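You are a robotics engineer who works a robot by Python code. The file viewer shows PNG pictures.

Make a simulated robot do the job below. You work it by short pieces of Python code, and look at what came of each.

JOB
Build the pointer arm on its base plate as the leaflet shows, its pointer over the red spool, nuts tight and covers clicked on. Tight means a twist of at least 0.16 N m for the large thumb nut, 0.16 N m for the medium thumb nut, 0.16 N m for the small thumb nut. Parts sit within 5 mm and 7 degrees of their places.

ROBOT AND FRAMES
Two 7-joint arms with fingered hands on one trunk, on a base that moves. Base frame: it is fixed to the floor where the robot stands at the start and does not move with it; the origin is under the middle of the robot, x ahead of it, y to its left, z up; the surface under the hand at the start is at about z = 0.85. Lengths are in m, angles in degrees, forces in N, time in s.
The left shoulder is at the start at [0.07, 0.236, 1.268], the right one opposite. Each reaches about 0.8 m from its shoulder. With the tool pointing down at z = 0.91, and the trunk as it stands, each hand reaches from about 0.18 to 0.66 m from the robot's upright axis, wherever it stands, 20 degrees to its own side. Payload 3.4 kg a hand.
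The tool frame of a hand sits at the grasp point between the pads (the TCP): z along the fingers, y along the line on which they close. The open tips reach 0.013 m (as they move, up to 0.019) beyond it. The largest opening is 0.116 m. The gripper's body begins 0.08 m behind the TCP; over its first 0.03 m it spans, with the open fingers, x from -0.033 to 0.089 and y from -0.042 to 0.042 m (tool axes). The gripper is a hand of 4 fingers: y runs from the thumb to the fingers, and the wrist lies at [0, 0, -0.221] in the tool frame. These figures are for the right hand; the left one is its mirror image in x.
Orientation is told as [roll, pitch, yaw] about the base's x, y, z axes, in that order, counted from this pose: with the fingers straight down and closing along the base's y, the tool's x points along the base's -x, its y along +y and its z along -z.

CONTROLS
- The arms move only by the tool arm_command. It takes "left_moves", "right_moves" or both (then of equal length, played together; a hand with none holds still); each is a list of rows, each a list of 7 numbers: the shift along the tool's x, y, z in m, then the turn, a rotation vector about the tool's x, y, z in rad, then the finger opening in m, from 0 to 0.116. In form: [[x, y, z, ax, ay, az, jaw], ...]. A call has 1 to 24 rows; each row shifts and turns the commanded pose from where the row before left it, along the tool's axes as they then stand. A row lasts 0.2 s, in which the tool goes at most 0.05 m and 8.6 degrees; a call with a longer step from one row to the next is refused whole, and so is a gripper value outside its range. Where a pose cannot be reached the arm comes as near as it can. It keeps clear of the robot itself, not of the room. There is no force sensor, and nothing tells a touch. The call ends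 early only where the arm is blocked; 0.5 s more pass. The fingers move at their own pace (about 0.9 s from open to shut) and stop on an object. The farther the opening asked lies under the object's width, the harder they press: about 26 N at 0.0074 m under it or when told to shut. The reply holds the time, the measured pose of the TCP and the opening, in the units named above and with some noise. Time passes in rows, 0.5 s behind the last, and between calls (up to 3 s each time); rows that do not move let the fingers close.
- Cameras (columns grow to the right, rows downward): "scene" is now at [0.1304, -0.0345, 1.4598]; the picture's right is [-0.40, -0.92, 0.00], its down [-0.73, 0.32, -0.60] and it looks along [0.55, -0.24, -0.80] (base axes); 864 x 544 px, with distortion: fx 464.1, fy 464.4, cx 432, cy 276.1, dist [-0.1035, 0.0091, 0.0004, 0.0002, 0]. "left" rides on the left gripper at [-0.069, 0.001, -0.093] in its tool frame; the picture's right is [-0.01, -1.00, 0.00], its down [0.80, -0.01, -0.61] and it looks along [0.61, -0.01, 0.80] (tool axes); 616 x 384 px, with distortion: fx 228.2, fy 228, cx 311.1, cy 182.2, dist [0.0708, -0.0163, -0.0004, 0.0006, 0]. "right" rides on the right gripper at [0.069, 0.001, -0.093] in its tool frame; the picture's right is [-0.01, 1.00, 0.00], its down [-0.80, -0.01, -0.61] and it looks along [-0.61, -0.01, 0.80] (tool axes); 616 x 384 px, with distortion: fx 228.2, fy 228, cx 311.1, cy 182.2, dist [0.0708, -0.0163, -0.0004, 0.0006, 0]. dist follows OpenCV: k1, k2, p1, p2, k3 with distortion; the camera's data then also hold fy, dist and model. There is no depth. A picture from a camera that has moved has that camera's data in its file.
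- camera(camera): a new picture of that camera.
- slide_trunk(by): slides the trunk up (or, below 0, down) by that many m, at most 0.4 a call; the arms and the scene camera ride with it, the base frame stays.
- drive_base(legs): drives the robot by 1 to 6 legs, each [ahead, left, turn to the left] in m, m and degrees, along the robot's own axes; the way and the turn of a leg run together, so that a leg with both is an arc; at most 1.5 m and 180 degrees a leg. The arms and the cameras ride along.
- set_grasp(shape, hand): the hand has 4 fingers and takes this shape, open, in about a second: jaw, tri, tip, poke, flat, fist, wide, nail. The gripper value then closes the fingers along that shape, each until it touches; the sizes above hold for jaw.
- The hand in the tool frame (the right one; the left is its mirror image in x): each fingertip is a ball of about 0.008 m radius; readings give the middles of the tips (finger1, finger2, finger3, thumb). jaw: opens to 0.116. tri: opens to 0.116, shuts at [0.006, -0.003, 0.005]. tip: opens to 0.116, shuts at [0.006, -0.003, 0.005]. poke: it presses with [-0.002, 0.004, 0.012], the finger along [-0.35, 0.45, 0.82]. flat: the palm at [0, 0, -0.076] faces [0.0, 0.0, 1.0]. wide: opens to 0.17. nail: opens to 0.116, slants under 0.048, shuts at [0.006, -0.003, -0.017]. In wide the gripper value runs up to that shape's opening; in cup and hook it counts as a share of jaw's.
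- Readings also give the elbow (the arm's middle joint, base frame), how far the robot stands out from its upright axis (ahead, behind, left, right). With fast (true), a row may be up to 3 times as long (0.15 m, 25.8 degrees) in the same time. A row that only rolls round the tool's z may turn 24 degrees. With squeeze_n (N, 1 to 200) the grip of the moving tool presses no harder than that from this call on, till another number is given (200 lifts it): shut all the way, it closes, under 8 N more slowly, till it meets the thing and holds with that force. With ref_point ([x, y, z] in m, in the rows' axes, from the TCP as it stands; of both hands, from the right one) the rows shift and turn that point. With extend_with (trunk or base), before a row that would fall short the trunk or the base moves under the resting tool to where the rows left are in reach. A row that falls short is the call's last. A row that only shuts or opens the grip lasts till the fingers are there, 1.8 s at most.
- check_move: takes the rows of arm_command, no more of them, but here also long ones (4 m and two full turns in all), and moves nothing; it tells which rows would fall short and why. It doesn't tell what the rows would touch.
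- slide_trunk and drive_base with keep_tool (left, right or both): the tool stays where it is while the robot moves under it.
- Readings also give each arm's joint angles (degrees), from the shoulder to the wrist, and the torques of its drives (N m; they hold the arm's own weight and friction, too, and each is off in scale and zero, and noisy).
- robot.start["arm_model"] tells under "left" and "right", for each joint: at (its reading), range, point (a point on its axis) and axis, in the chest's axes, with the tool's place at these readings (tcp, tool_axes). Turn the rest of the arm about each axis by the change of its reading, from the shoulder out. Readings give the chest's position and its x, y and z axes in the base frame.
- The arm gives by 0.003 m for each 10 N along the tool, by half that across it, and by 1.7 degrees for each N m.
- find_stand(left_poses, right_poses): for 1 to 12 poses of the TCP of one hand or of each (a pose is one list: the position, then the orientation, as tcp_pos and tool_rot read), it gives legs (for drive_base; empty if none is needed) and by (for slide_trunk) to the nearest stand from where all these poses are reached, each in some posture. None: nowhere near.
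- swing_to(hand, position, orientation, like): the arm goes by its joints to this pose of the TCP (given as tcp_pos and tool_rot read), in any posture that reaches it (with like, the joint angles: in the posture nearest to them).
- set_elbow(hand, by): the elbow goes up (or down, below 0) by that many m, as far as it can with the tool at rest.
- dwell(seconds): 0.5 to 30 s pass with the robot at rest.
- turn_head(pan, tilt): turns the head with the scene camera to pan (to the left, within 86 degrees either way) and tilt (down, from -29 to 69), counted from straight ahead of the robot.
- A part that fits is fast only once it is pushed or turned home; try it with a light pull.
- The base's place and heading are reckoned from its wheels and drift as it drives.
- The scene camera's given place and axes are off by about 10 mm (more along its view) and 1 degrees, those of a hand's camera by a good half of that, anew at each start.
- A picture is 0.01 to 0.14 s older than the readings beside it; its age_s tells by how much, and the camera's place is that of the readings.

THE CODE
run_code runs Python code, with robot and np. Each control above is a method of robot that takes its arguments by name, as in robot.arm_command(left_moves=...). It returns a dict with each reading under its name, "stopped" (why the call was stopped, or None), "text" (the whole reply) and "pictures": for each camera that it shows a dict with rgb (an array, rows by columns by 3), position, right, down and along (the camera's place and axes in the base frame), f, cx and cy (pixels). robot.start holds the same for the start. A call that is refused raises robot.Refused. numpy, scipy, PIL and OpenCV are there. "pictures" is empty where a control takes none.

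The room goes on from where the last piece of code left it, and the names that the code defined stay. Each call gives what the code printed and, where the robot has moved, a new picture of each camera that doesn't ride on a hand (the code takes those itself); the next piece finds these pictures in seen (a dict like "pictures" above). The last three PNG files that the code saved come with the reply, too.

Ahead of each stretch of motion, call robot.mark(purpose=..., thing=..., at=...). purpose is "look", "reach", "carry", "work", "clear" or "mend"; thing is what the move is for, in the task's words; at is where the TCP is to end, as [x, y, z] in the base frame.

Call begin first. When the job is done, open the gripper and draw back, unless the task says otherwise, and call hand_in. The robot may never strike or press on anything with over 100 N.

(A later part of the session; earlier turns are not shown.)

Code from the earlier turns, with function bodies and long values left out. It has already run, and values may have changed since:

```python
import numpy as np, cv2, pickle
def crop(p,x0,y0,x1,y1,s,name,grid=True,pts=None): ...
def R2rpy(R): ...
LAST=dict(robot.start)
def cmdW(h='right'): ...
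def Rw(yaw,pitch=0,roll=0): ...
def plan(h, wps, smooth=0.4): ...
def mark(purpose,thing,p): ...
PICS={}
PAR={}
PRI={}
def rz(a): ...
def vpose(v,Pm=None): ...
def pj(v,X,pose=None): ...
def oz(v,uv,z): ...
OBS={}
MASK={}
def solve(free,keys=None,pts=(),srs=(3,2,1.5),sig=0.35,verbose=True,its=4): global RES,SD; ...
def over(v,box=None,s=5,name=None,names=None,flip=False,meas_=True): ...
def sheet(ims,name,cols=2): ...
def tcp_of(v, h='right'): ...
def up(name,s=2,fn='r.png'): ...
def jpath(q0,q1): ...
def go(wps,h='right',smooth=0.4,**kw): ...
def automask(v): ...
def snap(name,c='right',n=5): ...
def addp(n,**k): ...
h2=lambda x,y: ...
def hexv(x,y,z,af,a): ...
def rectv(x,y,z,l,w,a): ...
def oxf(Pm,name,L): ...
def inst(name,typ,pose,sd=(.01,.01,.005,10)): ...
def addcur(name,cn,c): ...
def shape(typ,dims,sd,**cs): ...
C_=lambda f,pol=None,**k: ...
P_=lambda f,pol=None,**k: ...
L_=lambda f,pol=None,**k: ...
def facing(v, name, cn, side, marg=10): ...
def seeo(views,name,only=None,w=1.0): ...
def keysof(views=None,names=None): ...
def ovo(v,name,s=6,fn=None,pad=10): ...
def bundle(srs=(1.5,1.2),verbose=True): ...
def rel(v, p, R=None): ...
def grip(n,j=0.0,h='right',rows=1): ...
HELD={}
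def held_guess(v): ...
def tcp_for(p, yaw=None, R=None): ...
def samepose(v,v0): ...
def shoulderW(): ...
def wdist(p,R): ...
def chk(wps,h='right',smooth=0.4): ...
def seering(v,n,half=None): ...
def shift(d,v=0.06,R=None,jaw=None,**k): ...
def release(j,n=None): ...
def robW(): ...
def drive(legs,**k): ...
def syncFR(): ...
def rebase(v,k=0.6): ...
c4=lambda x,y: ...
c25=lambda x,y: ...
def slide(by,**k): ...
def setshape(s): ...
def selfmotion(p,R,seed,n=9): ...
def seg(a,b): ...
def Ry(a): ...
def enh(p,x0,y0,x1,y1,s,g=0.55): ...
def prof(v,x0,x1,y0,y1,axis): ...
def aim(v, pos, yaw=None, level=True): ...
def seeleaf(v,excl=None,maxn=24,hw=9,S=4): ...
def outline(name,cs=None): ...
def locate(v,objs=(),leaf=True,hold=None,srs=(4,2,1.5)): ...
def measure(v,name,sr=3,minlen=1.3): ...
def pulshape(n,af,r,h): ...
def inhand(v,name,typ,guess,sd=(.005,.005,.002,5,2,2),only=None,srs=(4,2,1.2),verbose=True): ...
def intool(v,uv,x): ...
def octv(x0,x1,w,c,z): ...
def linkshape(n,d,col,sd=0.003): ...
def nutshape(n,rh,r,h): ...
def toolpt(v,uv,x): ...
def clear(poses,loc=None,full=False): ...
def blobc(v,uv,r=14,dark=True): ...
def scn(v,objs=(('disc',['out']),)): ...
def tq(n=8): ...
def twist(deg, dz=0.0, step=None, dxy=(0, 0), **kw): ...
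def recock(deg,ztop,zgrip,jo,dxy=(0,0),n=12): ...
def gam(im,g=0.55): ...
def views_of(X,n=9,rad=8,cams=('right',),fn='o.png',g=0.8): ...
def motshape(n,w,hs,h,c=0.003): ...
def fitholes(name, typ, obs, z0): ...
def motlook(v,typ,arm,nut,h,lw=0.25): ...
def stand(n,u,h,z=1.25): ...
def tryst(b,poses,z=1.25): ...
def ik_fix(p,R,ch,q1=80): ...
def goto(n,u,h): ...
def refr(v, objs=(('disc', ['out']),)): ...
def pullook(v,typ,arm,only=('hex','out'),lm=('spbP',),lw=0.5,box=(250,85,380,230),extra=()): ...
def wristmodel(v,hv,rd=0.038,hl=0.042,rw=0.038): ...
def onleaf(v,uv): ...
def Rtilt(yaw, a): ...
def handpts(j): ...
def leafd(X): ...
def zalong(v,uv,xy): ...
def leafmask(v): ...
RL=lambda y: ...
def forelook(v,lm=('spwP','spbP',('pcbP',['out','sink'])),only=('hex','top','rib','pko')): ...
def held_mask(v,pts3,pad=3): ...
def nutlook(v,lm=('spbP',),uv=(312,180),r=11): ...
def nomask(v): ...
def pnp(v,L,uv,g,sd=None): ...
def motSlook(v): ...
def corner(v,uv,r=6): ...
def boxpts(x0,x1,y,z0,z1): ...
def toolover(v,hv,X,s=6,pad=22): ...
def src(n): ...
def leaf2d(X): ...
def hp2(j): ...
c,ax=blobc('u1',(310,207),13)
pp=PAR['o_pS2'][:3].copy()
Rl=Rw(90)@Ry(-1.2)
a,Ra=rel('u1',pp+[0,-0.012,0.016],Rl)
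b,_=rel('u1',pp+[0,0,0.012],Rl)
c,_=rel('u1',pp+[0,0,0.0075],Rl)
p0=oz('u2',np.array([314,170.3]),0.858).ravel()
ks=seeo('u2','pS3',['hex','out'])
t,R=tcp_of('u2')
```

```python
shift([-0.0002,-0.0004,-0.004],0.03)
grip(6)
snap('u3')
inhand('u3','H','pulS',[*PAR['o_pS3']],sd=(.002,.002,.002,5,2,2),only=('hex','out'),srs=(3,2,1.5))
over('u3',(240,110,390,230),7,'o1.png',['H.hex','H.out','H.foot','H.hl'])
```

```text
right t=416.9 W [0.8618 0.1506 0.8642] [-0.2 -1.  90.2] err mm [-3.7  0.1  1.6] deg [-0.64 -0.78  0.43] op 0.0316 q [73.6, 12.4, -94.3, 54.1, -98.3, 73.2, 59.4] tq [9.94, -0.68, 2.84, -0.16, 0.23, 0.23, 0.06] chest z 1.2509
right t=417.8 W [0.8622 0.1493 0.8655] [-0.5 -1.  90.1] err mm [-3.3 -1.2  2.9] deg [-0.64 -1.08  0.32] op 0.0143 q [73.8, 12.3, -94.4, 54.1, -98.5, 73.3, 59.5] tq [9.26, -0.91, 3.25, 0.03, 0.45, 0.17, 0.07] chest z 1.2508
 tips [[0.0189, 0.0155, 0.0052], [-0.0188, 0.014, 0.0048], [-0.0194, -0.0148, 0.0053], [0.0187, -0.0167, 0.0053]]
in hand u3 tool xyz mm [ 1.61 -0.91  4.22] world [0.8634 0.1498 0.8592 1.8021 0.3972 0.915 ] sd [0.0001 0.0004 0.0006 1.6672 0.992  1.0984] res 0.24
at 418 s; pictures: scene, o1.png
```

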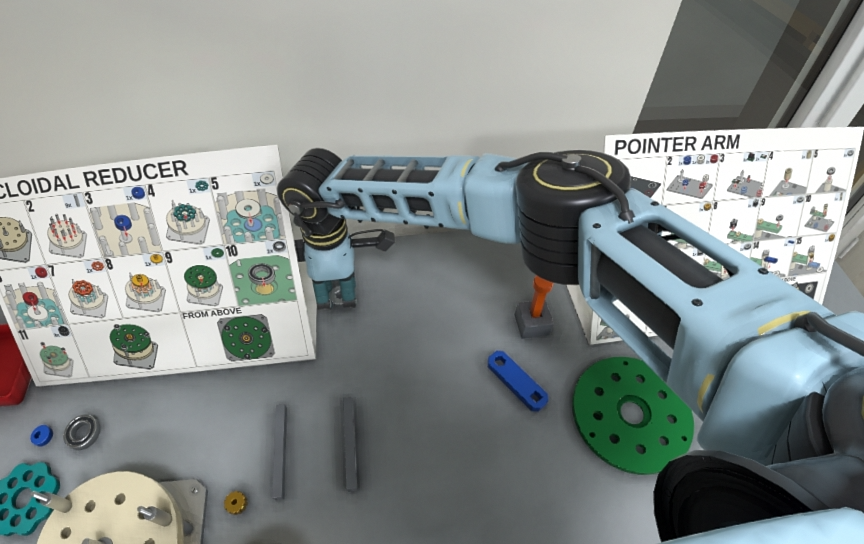

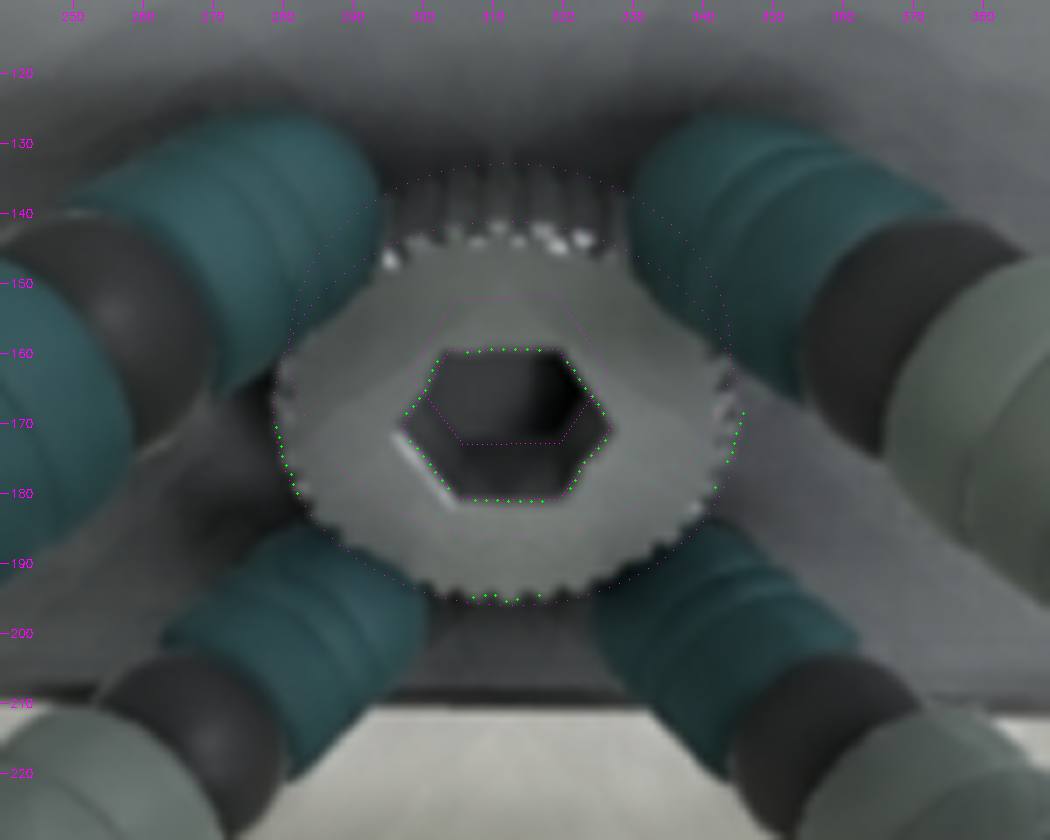

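```python
shift([0,0,-0.0013],0.03)
snap('u4')
inhand('u4','H','pulS',held_guess('u4'),sd=(.002,.002,.002,5,2,2),only=('hex','out'),srs=(3,2,1.5))
print(LAST['right_fingertips'])
wp=oxf(PAR,'foreP',np.array([[PAR['d_fore'][3],0,0]]))[0];print(wp,PAR['o_foreP'])
pc,Rc=cmdW()
Rp=Rw(58)
wps=[(pc+[0,-0.002,0.011],Rc,0,0.05),(pc+[0,-0.045,0.014],Rc,0,0.14),((0.80,0.04,0.97),Rw(85),0,0.24),((0.70,-0.08,1.05),Rw(78),0,0.245),((0.67,-0.27,1.065),Rw(70),0,0.245),((0.58,-0.50,1.065),Rw(62),0,0.245),((wp[0],wp[1],1.056),Rp,0,0.22),((wp[0],wp[1],1.046),Rp,0,0.08)]
P=plan('right',wps,0.4);print(len(P));clear(P,full=True)
print([round(float(leaf2d(hp2(0.015)@R.T+p).min()),3) for p,R,j in P])
print('ptr',[round(float(np.min(np.linalg.norm(handpts(0.015)@R.T+p-[0.775,-0.133,0.96],axis=1))),3) for p,R,j in P])
print([round(wdist(p,R),3) for p,R,j in P])
```

```text
right t=418.4 W [0.86  0.151 0.863] [-0.1 -1.  90.1] err mm [-5.5  0.5  1.7] deg [-0.64 -0.68  0.33] op 0.0156 q [73.6, 12.2, -94.3, 53.8, -98.2, 73.4, 59.2] tq [11.02, -0.66, 3.43, 0.14, 0.18, -0.02, 0.12] chest z 1.2507
in hand u4 tool xyz mm [ 1.52 -0.67  3.48] world [ 0.864   0.1494  0.8592  1.012  -0.6903  1.2075] sd [0.0001 0.0005 0.0006 1.6634 0.9006 1.0786] res 0.18
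[[0.0185, 0.0149, 0.0039], [-0.0194, 0.013, 0.0044], [-0.018, -0.014, 0.0039], [0.019, -0.0152, 0.0039]]
[ 0.477  -0.6152  0.9805] [   0.5716   -0.562     0.9817 -150.6165    0.6776   -0.3258]
25
leaf [0.269 0.262 0.244 0.218 0.194 0.172 0.15  0.137 0.139 0.135 0.125 0.122 0.117 0.123 0.134 0.148 0.163 0.178 0.193 0.211 0.233 0.256 0.275 0.283
 0.282]
wall [0.072 0.072 0.073 0.081 0.099 0.122 0.146 0.171 0.197 0.221 0.236 0.244 0.25  0.258 0.27  0.286 0.303 0.32  0.338 0.359 0.386 0.414 0.438 0.45
 0.452]
low [0.857 0.862 0.868 0.882 0.91  0.942 0.97  0.993 1.015 1.034 1.045 1.05  1.054 1.057 1.059 1.059 1.059 1.059 1.059 1.058 1.056 1.053 1.049 1.044
 1.04 ]
[0.005, 0.012, 0.017, 0.037, 0.06, 0.09, 0.13, 0.173, 0.215, 0.259, 0.304, 0.35, 0.395, 0.44, 0.486, 0.532, 0.578, 0.623, 0.669, 0.712, 0.751, 0.789, 0.822, 0.838, 0.839]
ptr [0.204, 0.198, 0.181, 0.155, 0.13, 0.119, 0.119, 0.105, 0.089, 0.093, 0.107, 0.107, 0.125, 0.156, 0.194, 0.236, 0.279, 0.324, 0.369, 0.413, 0.451, 0.487, 0.519, 0.534, 0.535]
[np.float64(0.547), np.float64(0.542), np.float64(0.532), np.float64(0.509), np.float64(0.475), np.float64(0.438), np.float64(0.401), np.float64(0.362), np.float64(0.325), np.float64(0.293), np.float64(0.272), np.float64(0.264), np.float64(0.265), np.float64(0.273), np.float64(0.285), np.float64(0.3), np.float64(0.32), np.float64(0.346), np.float64(0.375), np.float64(0.402), np.float64(0.425), np.float64(0.448), np.float64(0.471), np.float64(0.483), np.float64(0.484)]
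at 418 s; pictures: scene
```

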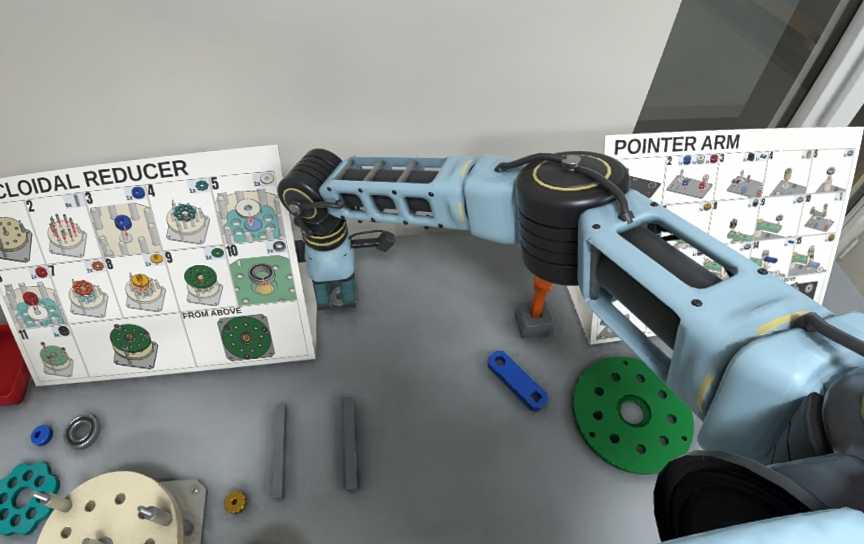

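```python
wps=[(pc+[0,-0.002,0.011],Rc,0,0.055),(pc+[0,-0.045,0.014],Rc,0,0.16),((0.80,0.04,0.97),Rw(85),0,0.245),((0.70,-0.08,1.045),Rw(78),0,0.248),((0.668,-0.27,1.062),Rw(70),0,0.248),((0.58,-0.50,1.062),Rw(62),0,0.248),((wp[0],wp[1],1.054),Rp,0,0.24),((wp[0],wp[1],1.046),Rp,0,0.08)]
P=plan('right',wps,0.4);print(len(P),max(np.linalg.norm(P[i+1][0]-P[i][0]) for i in range(len(P)-1)))
if len(P)<=24:
    mark('carry','small pulley',[wp[0],wp[1],0.997])
    go(wps)
    snap('u5');snap('S40','scene')
    up('u5',2,'o1.png');print(LAST['right_fingertips'])
```

```text
24 0.04767965804780044
right t=424.5 W [ 0.4751 -0.6168  1.0449] [-0.4  0.2 58.1] err mm [-2.  -1.6 -1.1] deg [-0.38 -0.23  0.12] op 0.0137 q [94.3, 142.4, -86.1, 79.4, -94.6, 95.3, -15.4] tq [-4.97, -0.65, 6.46, 0.42, 0.02, 0.12, 0.11] chest z 1.2501
[[0.0184, 0.0134, 0.0042], [-0.0194, 0.013, 0.0044], [-0.018, -0.014, 0.0039], [0.0188, -0.0148, 0.0047]]
at 425 s; pictures: scene, o1.png
```

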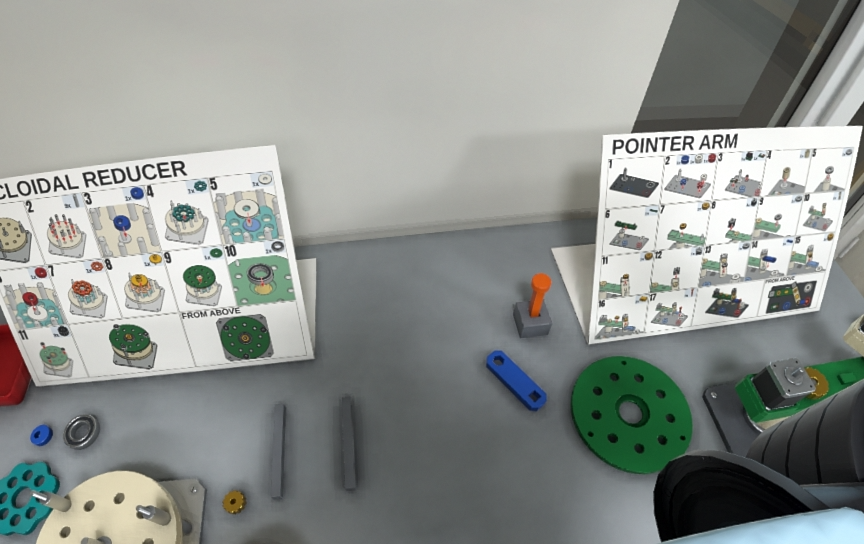

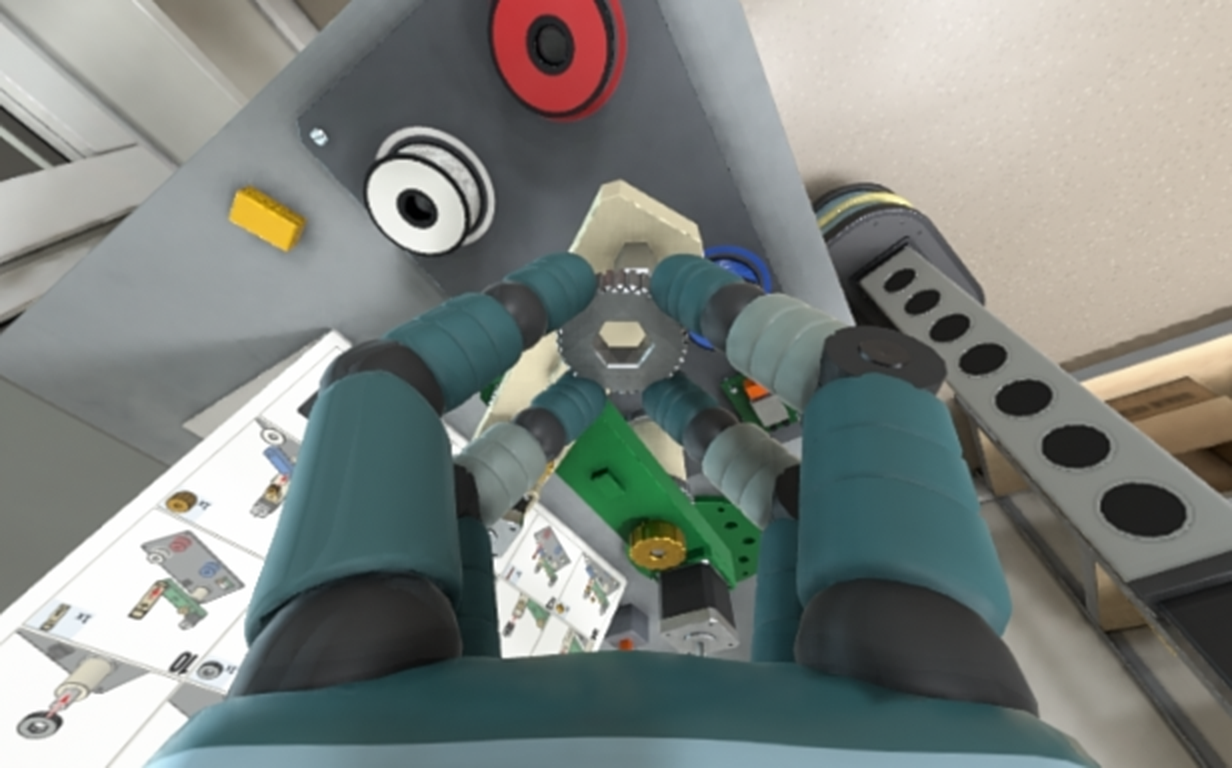

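```python
def plook(v,typ='pulS',lm=('spwP','sprP'),only=('out','hf'),box=(265,75,365,205),new=True):
    if new:snap(v)
    PRI['v_'+v]=(np.zeros(6),np.array([.002]*6));automask(v)
    inhand(v,'H',typ,held_guess(v),sd=(.001,.001,.001,4,1.5,1.5),only=only,srs=(3,2,1.5),verbose=False)
    locate(v,lm,leaf=True,hold=3,srs=(6,4,2,1.5))
    inhand(v,'H',typ,held_guess(v),sd=(.001,.001,.001,4,1.5,1.5),only=only,srs=(2,1.5))
    return over(v,box,9,None,['H.hex','H.out','H.hl','H.foot','foreP.top','foreP.bot','foreP.stud','foreP.ph','foreP.pb'])
a=plook('u5',new=False)
sheet([a,gam(crop(PICS['u5'],265,75,365,205,9,None),0.8)],'o2.png')
print(PAR['o_foreP'],PAR['d_fore'])
```

```text
u5 leaf pts 15 corr [-1.   0.2  0.4  1.2 -2.7 -0.2] sd [0.21 0.26 0.38 0.91 1.06 0.44] res {'spwP.lab': 0.18, 'spwP.hub': 0.04, 'sprP.lab': 0.16, 'sprP.hub': 0.18, 'pt': 0.09}
in hand u5 tool xyz mm [ 0.75 -1.74  4.74] world [  0.476   -0.619    1.0393 -30.3998  -0.0235   1.8979] sd [0.0003 0.0004 0.0005 1.5276 1.0686 1.3005] res 0.06
[   0.5716   -0.562     0.9817 -150.6165    0.6776   -0.3258] [ 0.018   0.0434  0.019   0.1086  0.014   0.0232  0.0355  0.0537  0.0216  0.0117  0.0036 -0.0482  0.0439  0.0064  0.1271  0.0357]
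at 425 s; pictures: o2.png
```

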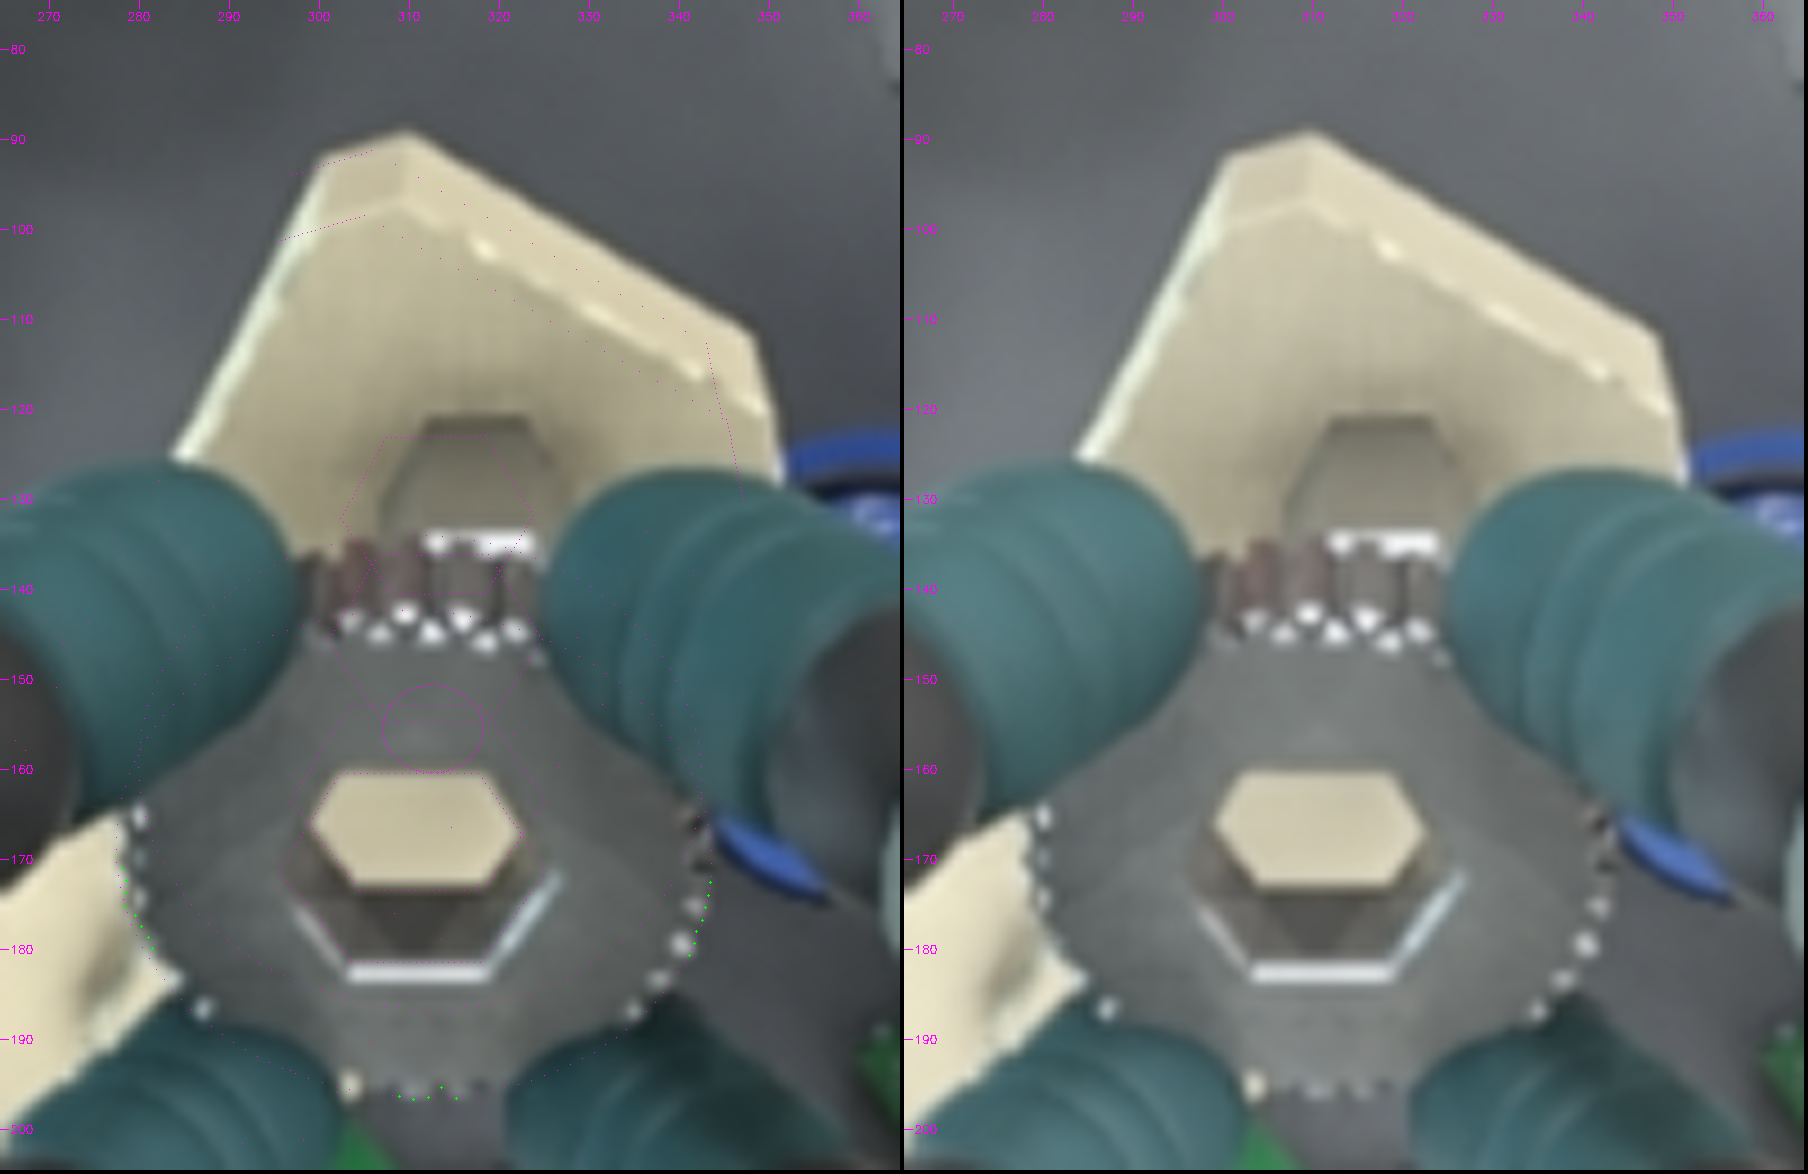

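```python
v='u5'
# local model of the forearm's end, origin at the wrist post's foot
shape('wend',[0.0136,0.0434,0.019,0.0185,0.005,0.0232,0.0365,0.003],[.001,.001,.001,.002,.001,.002,.002,.001],
  pb=P_(lambda d:hexv(0,0,0,d[0],0),None,side='near'),
  ph=P_(lambda d:hexv(0,0,d[5]-.0005,d[0],0),None,opt=1),
  stud=C_(lambda d:(0,0,d[6],d[7]),None,opt=1),
  top=P_(lambda d:octv(-.06,d[3],d[1],d[4],-.0007),None,side='far'),
  bot=P_(lambda d:octv(-.06,d[3],d[1],d[4],-d[2]+.0007),None,side='near'))
q=oz(v,np.array([[311.7,121.0],[323.2,121.0],[306.6,130.5]]),0.9815);print(q,np.linalg.norm(q[0]-q[1])*1.732)
inst('wend','wend',[0.4745,-0.6135,0.9815,-152.2],sd=(.004,.004,.0015,2))
automask(v);PAR['o_H']=np.array(held_guess(v));MASK[v]=MASK[v]|held_mask(v,outline('H'),1)
ks=seeo(v,'wend');solve(['o_wend','d_wend'],keys=ks,srs=(3,2,1.5))
a=over(v,(265,75,365,205),9,None,['wend.pb','wend.ph','wend.stud','wend.top','wend.bot'])
automask(v)
inhand(v,'H','pulS',held_guess(v),sd=(.001,.001,.001,4,1.5,1.5),only=('hn','hl','out'),srs=(2,1.5))
b=over(v,(265,75,365,205),9,None,['H.hn','H.hl','H.out','H.foot'])
sheet([a,b],'o1.png')
```

```text
[[ 0.4732 -0.6234  0.9815]
 [ 0.4661 -0.619   0.9815]
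 [ 0.4803 -0.6192  0.9815]] 0.01445784756090232
med|r| {'u5': 0.05}
o_wend [   0.4752   -0.614     0.9822 -151.0661] sd [0.0004 0.0006 0.0014 0.4346]
d_wend [0.0145 0.044  0.019  0.0204 0.005  0.0232 0.0365 0.003 ] sd [0.0004 0.0005 0.0009 0.0003 0.0002 0.002  0.002  0.001 ]
in hand u5 tool xyz mm [ 0.91 -1.7   4.67] world [  0.4759  -0.6191   1.0393 -31.5811  -1.2417   2.283 ] sd [0.0002 0.0003 0.0005 1.2222 0.4693 0.4821] res 0.13
at 425 s; pictures: o1.png
```

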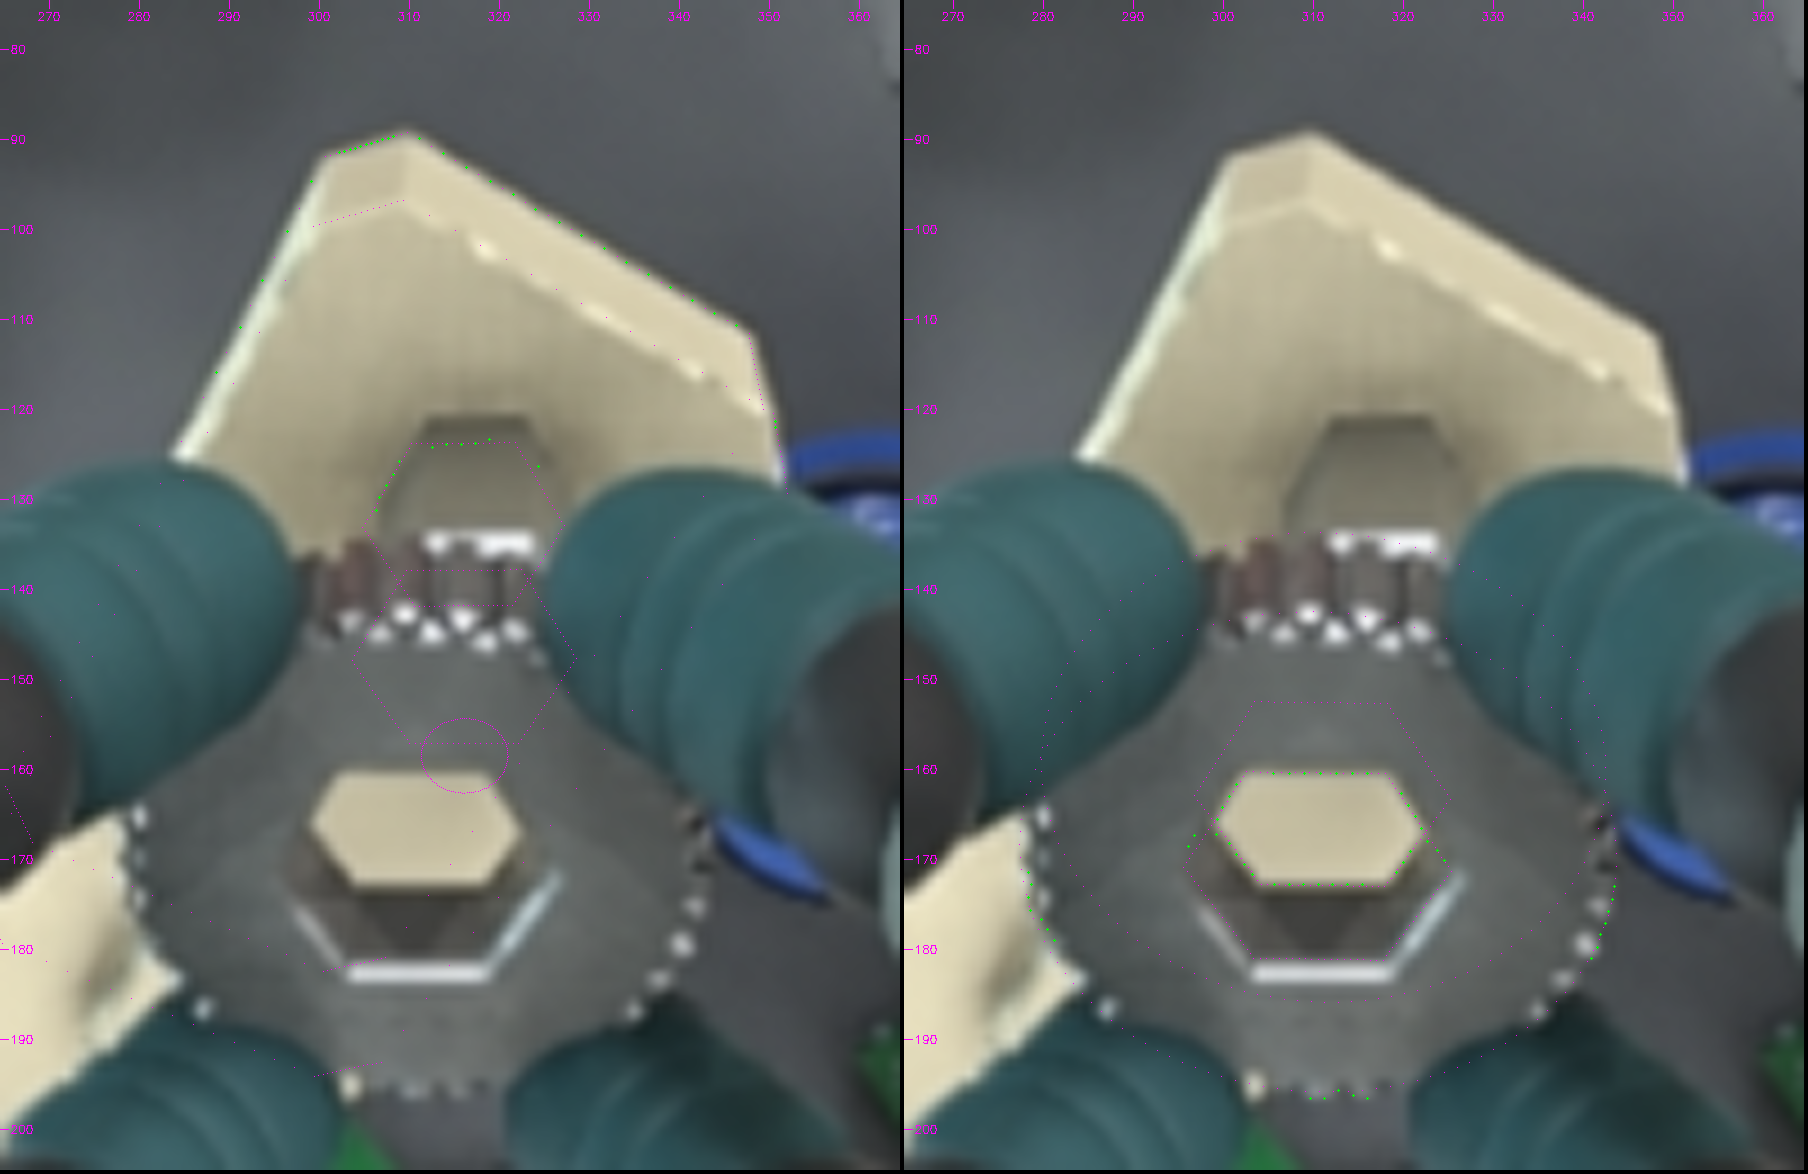

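```python
X=np.array([0.4735,-0.6155,1.0]);ims=[]
for v in ['k17','k18','k19','S32','j1','j2','j3','j4','S35','j5','j6','j7','j8','j9','S36','f6','f7','k1','k2','k3','k4','S28','S29','S30','S31']:
    uv=pj(v,X)[0];o,C=vpose(v);H,Wd=PICS[v]['rgb'].shape[:2]
    ok=10<uv[0]<Wd-10 and 10<uv[1]<H-10
    print(v,uv.round(),o.round(3),ok,'v_'+v in PAR)
    if ok:
        d=np.linalg.norm(o-X)*228/PICS[v]['f'];r=int(9/d);im=gam(crop(PICS[v],uv[0]-r,uv[1]-r,uv[0]+r,uv[1]+r,max(2,int(170/r)),None),0.8);cv2.putText(im,v,(30,60),0,1,(255,0,0),2);ims.append(im)
sheet(ims,'o2.png',5)
```

```text
k17 [560. 163.] [ 0.6   -0.626  1.094] True True
k18 [ 498. -198.] [ 0.527 -0.615  1.095] False True
k19 [-1000. -1000.] [ 0.511 -0.598  1.094] False True
S32 [852. 363.] [ 0.428 -0.073  1.449] True True
j1 [-1000. -1000.] [ 0.602 -0.179  1.011] False True
j2 [-1000. -1000.] [ 0.603 -0.181  0.967] False True
j3 [-1000. -1000.] [ 0.597 -0.605  1.121] False True
j4 [-1000. -1000.] [ 0.593 -0.608  1.108] False True
S35 [853. 363.] [ 0.429 -0.073  1.448] True True
j5 [-1000. -1000.] [ 0.594 -0.606  1.103] False True
j6 [-1000. -1000.] [ 0.594 -0.607  1.104] False True
j7 [-1000. -1000.] [ 0.595 -0.607  1.104] False True
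j8 [-1000. -1000.] [ 0.595 -0.607  1.098] False True
j9 [-1000. -1000.] [ 0.604 -0.568  1.164] False True
S36 [852. 364.] [ 0.429 -0.073  1.449] True True
f6 [311. 266.] [ 0.593 -0.544  1.088] True True
f7 [312. 281.] [ 0.592 -0.544  1.078] True True
k1 [530. 512.] [0.586 0.116 0.992] False True
k2 [541. 542.] [0.591 0.115 0.964] False True
k3 [-1000. -1000.] [0.59  0.115 0.96 ] False True
k4 [209. 246.] [ 0.589 -0.491  1.114] True True
S28 [850. 365.] [ 0.429 -0.074  1.452] True True
S29 [853. 364.] [ 0.43  -0.07   1.449] True True
S30 [849. 366.] [ 0.429 -0.074  1.455] True True
S31 [852. 364.] [ 0.429 -0.073  1.45 ] True True
at 425 s; pictures: o2.png
```

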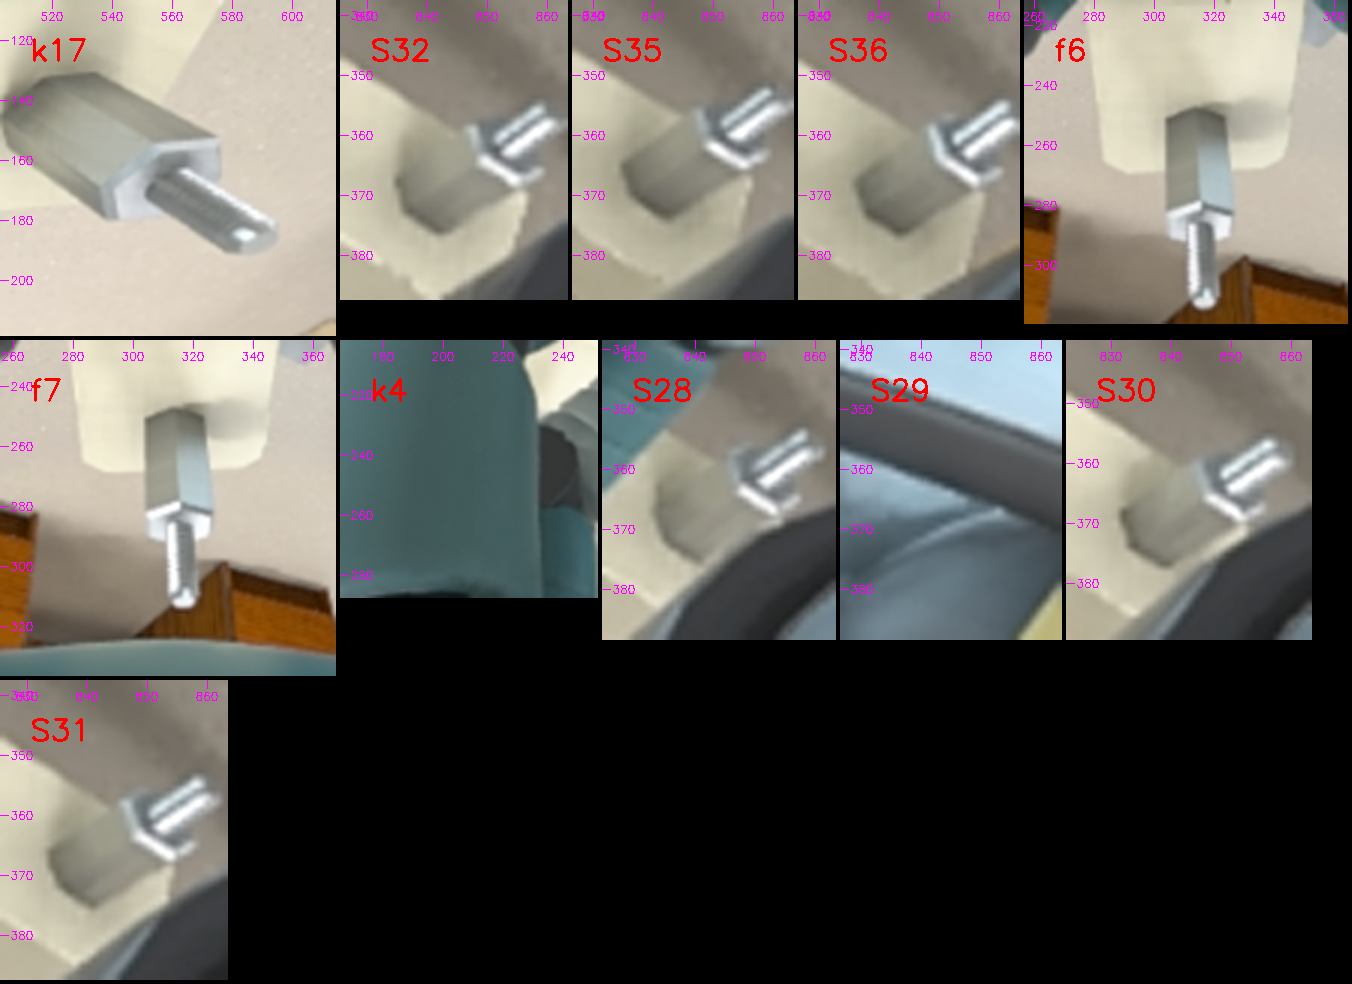

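```python
for k in keysof(None,['wend']):del OBS[k]
shape('wend',[0.0136,0.0434,0.019,0.0185,0.005,0.0232,0.038,0.003],[.0005,.0005,.001,.002,.001,.002,.002,.001],
  pb=P_(lambda d:hexv(0,0,0,d[0],0),-1,side='near',sr=1.5),
  ph=P_(lambda d:hexv(0,0,d[5]-.0005,d[0],0),None,opt=1),
  stud=C_(lambda d:(0,0,d[6],d[7]),None,opt=1),
  top=P_(lambda d:octv(-.06,d[3],d[1],d[4],-.0007),None,side='far'),
  bot=P_(lambda d:octv(-.06,d[3],d[1],d[4],-d[2]+.0007),None,side='near'))
inst('wend','wend',[0.4734,-0.6152,0.9815,-151.3],sd=(.004,.004,.003,2))
v='u5';automask(v);PAR['o_H']=np.array(held_guess(v));MASK[v]=MASK[v]|held_mask(v,outline('H'),1)
ks=seeo(v,'wend');solve(['o_wend','d_wend'],keys=ks,srs=(2,1.5,1.2))
cs=['wend.pb','wend.ph','wend.stud','wend.top','wend.bot']
a=over(v,(275,80,365,170),8,None,cs)
b=over('S36',(825,345,864,390),16,None,cs);c=over('S32',(825,345,864,390),16,None,cs);d=over('k17',(480,105,610,205),7,None,cs)
sheet([a,b,c,d],'o1.png')
```

```text
med|r| {'u5': 0.03}
o_wend [   0.473    -0.6155    0.9828 -151.07  ] sd [0.001  0.0009 0.0017 0.4396]
d_wend [0.0136 0.0436 0.0188 0.0179 0.005  0.0232 0.038  0.003 ] sd [0.0005 0.0004 0.001  0.001  0.0002 0.002  0.002  0.001 ]
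at 425 s; pictures: o1.png
```

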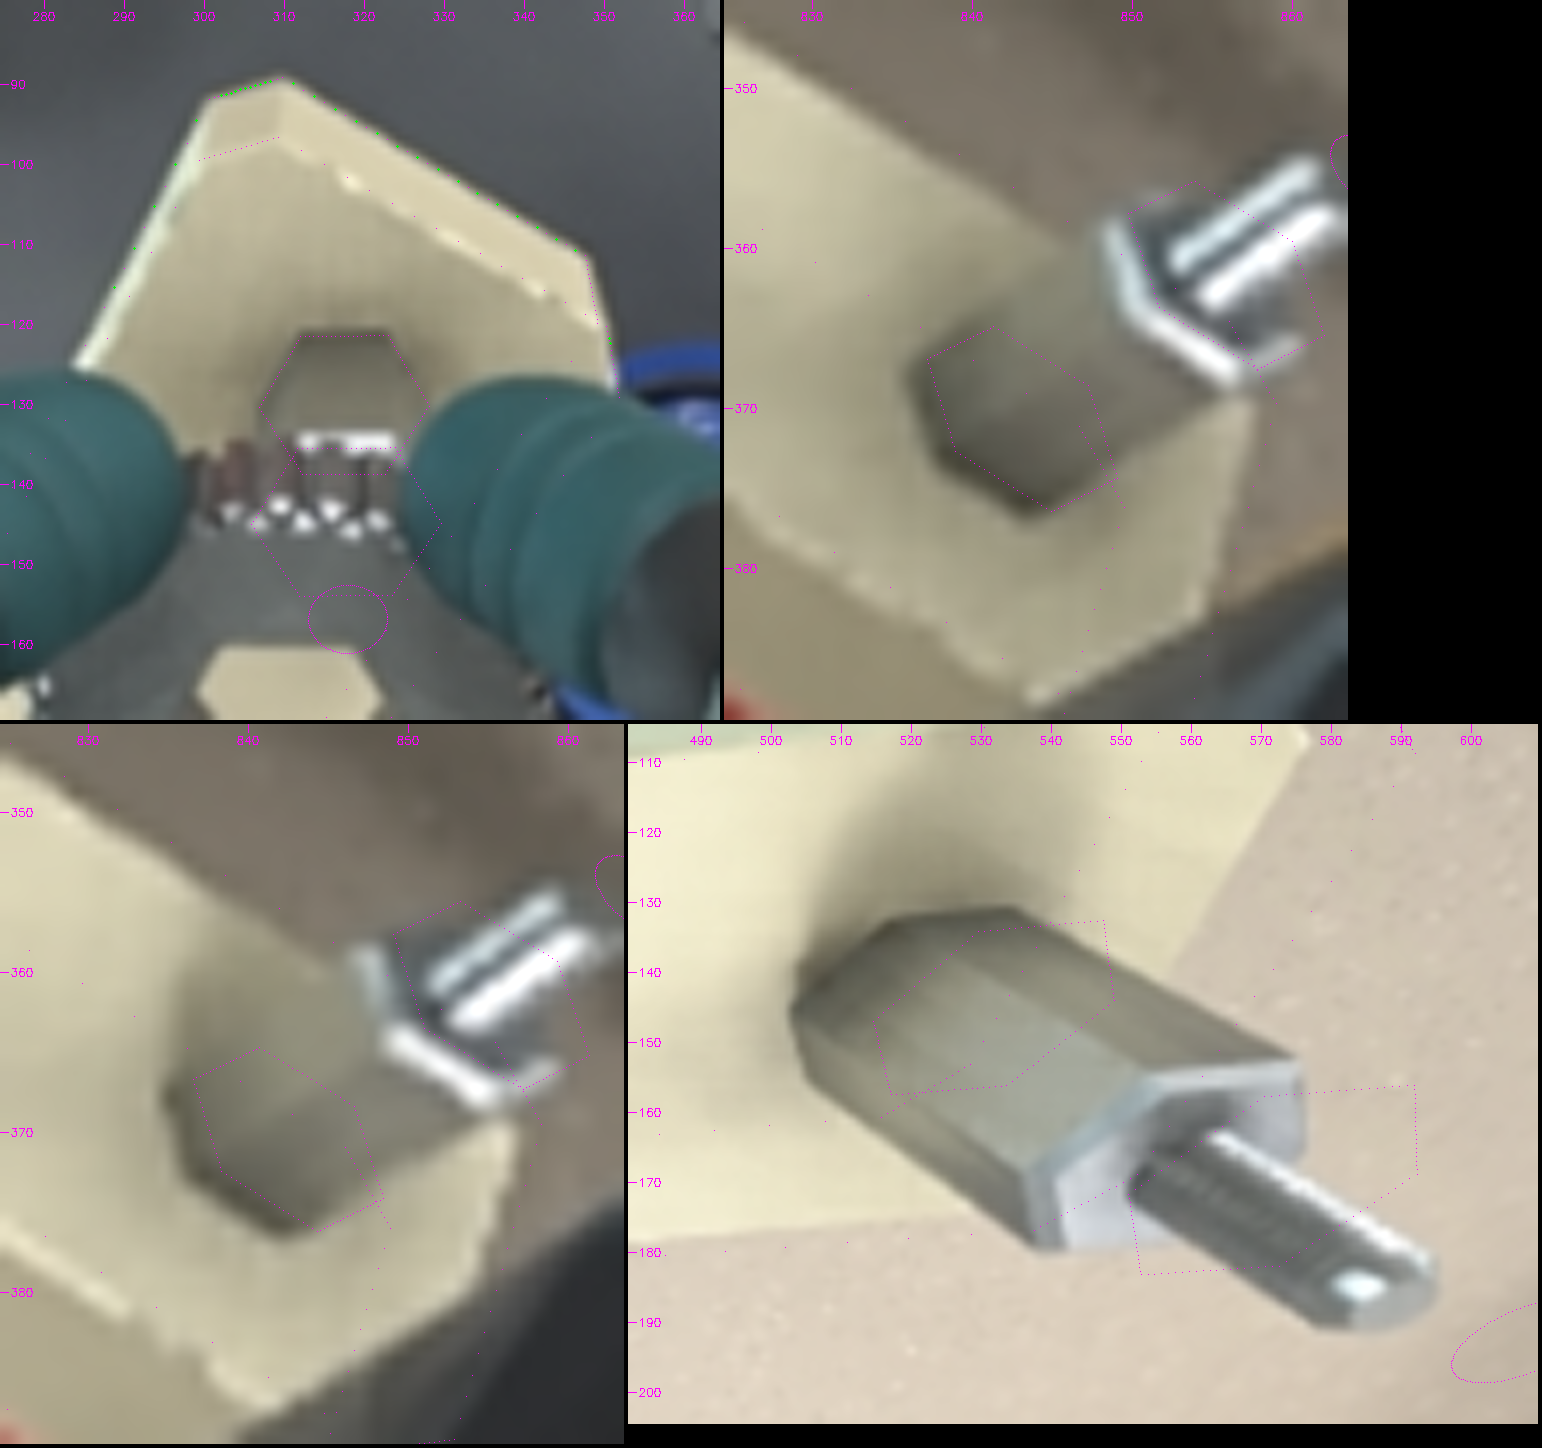

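```python
automask('u5');inhand('u5','H','pulS',held_guess('u5'),sd=(.001,.001,.001,4,1.5,1.5),only=('hn','hl','out'),srs=(2,1.5))
Rg=tcp_of('u4')[1];yg=R2rpy(Rg)[2]
t,Rt=tcp_of('u5');yH=PAR['o_H'][3];yt=R2rpy(Rt)[2]+(-31.2-yH)
Rtg=rz(yt-yg)@Rg;print(R2rpy(Rtg))
wpost=np.array([0.4735,-0.6152])
a,Ra=rel('u5',np.r_[wpost,1.036]-Rtg@HELD['p'],Rtg);b,_=rel('u5',np.r_[wpost,1.0165]-Rtg@HELD['p'],Rtg)
go([(a,Ra,0,0.03),(b,Ra,0,0.04)],smooth=0.2)
snap('u6')
v='u6';PRI['v_'+v]=(np.zeros(6),np.array([.002]*6))
locate(v,('spwP','sprP'),leaf=True,hold=3,srs=(6,4,2,1.5))
inhand(v,'H','pulS',held_guess(v),sd=(.0005,.0005,.0005,2,1,1),only=('hn','out'),srs=(2,1.5))
a=over(v,(260,90,370,210),8,None,['H.hex','H.out','H.hl','H.foot']+cs)
sheet([a,gam(crop(PICS[v],260,90,370,210,8,None),0.8)],'o2.png')
```

```text
in hand u5 tool xyz mm [ 0.96 -1.7   4.57] world [  0.4758  -0.6191   1.0394 -31.6468  -1.3852   2.2984] sd [0.0002 0.0003 0.0005 1.2184 0.4675 0.4804] res 0.13
[-0.1455 -0.8398 58.654 ]
right t=426.2 W [ 0.4735 -0.6116  1.0222] [-0.3 -1.  58.7] err mm [-1.1 -0.2 -0.9] deg [-0.32 -0.57  0.27] op 0.0145 q [96.0, 143.4, -89.6, 79.6, -94.4, 93.0, -16.3] tq [-5.35, -1.2, 6.39, 0.32, 0.1, 0.05, 0.08] chest z 1.25
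u6 leaf pts 13 corr [-3.4  0.1  0.5  1.1 -1.5  1.4] sd [0.17 0.25 0.38 0.95 1.06 0.43] res {'spwP.lab': 0.22, 'spwP.hub': 0.09, 'sprP.lab': 0.11, 'sprP.hub': 0.19, 'pt': 0.06}
in hand u6 tool xyz mm [ 0.94 -1.52  4.67] world [  0.4735  -0.6144   1.0167 -30.4291  -0.5263   1.8235] sd [0.0001 0.0002 0.0003 1.2824 0.7492 0.7311] res 0.2
at 426 s; pictures: scene, o2.png
```

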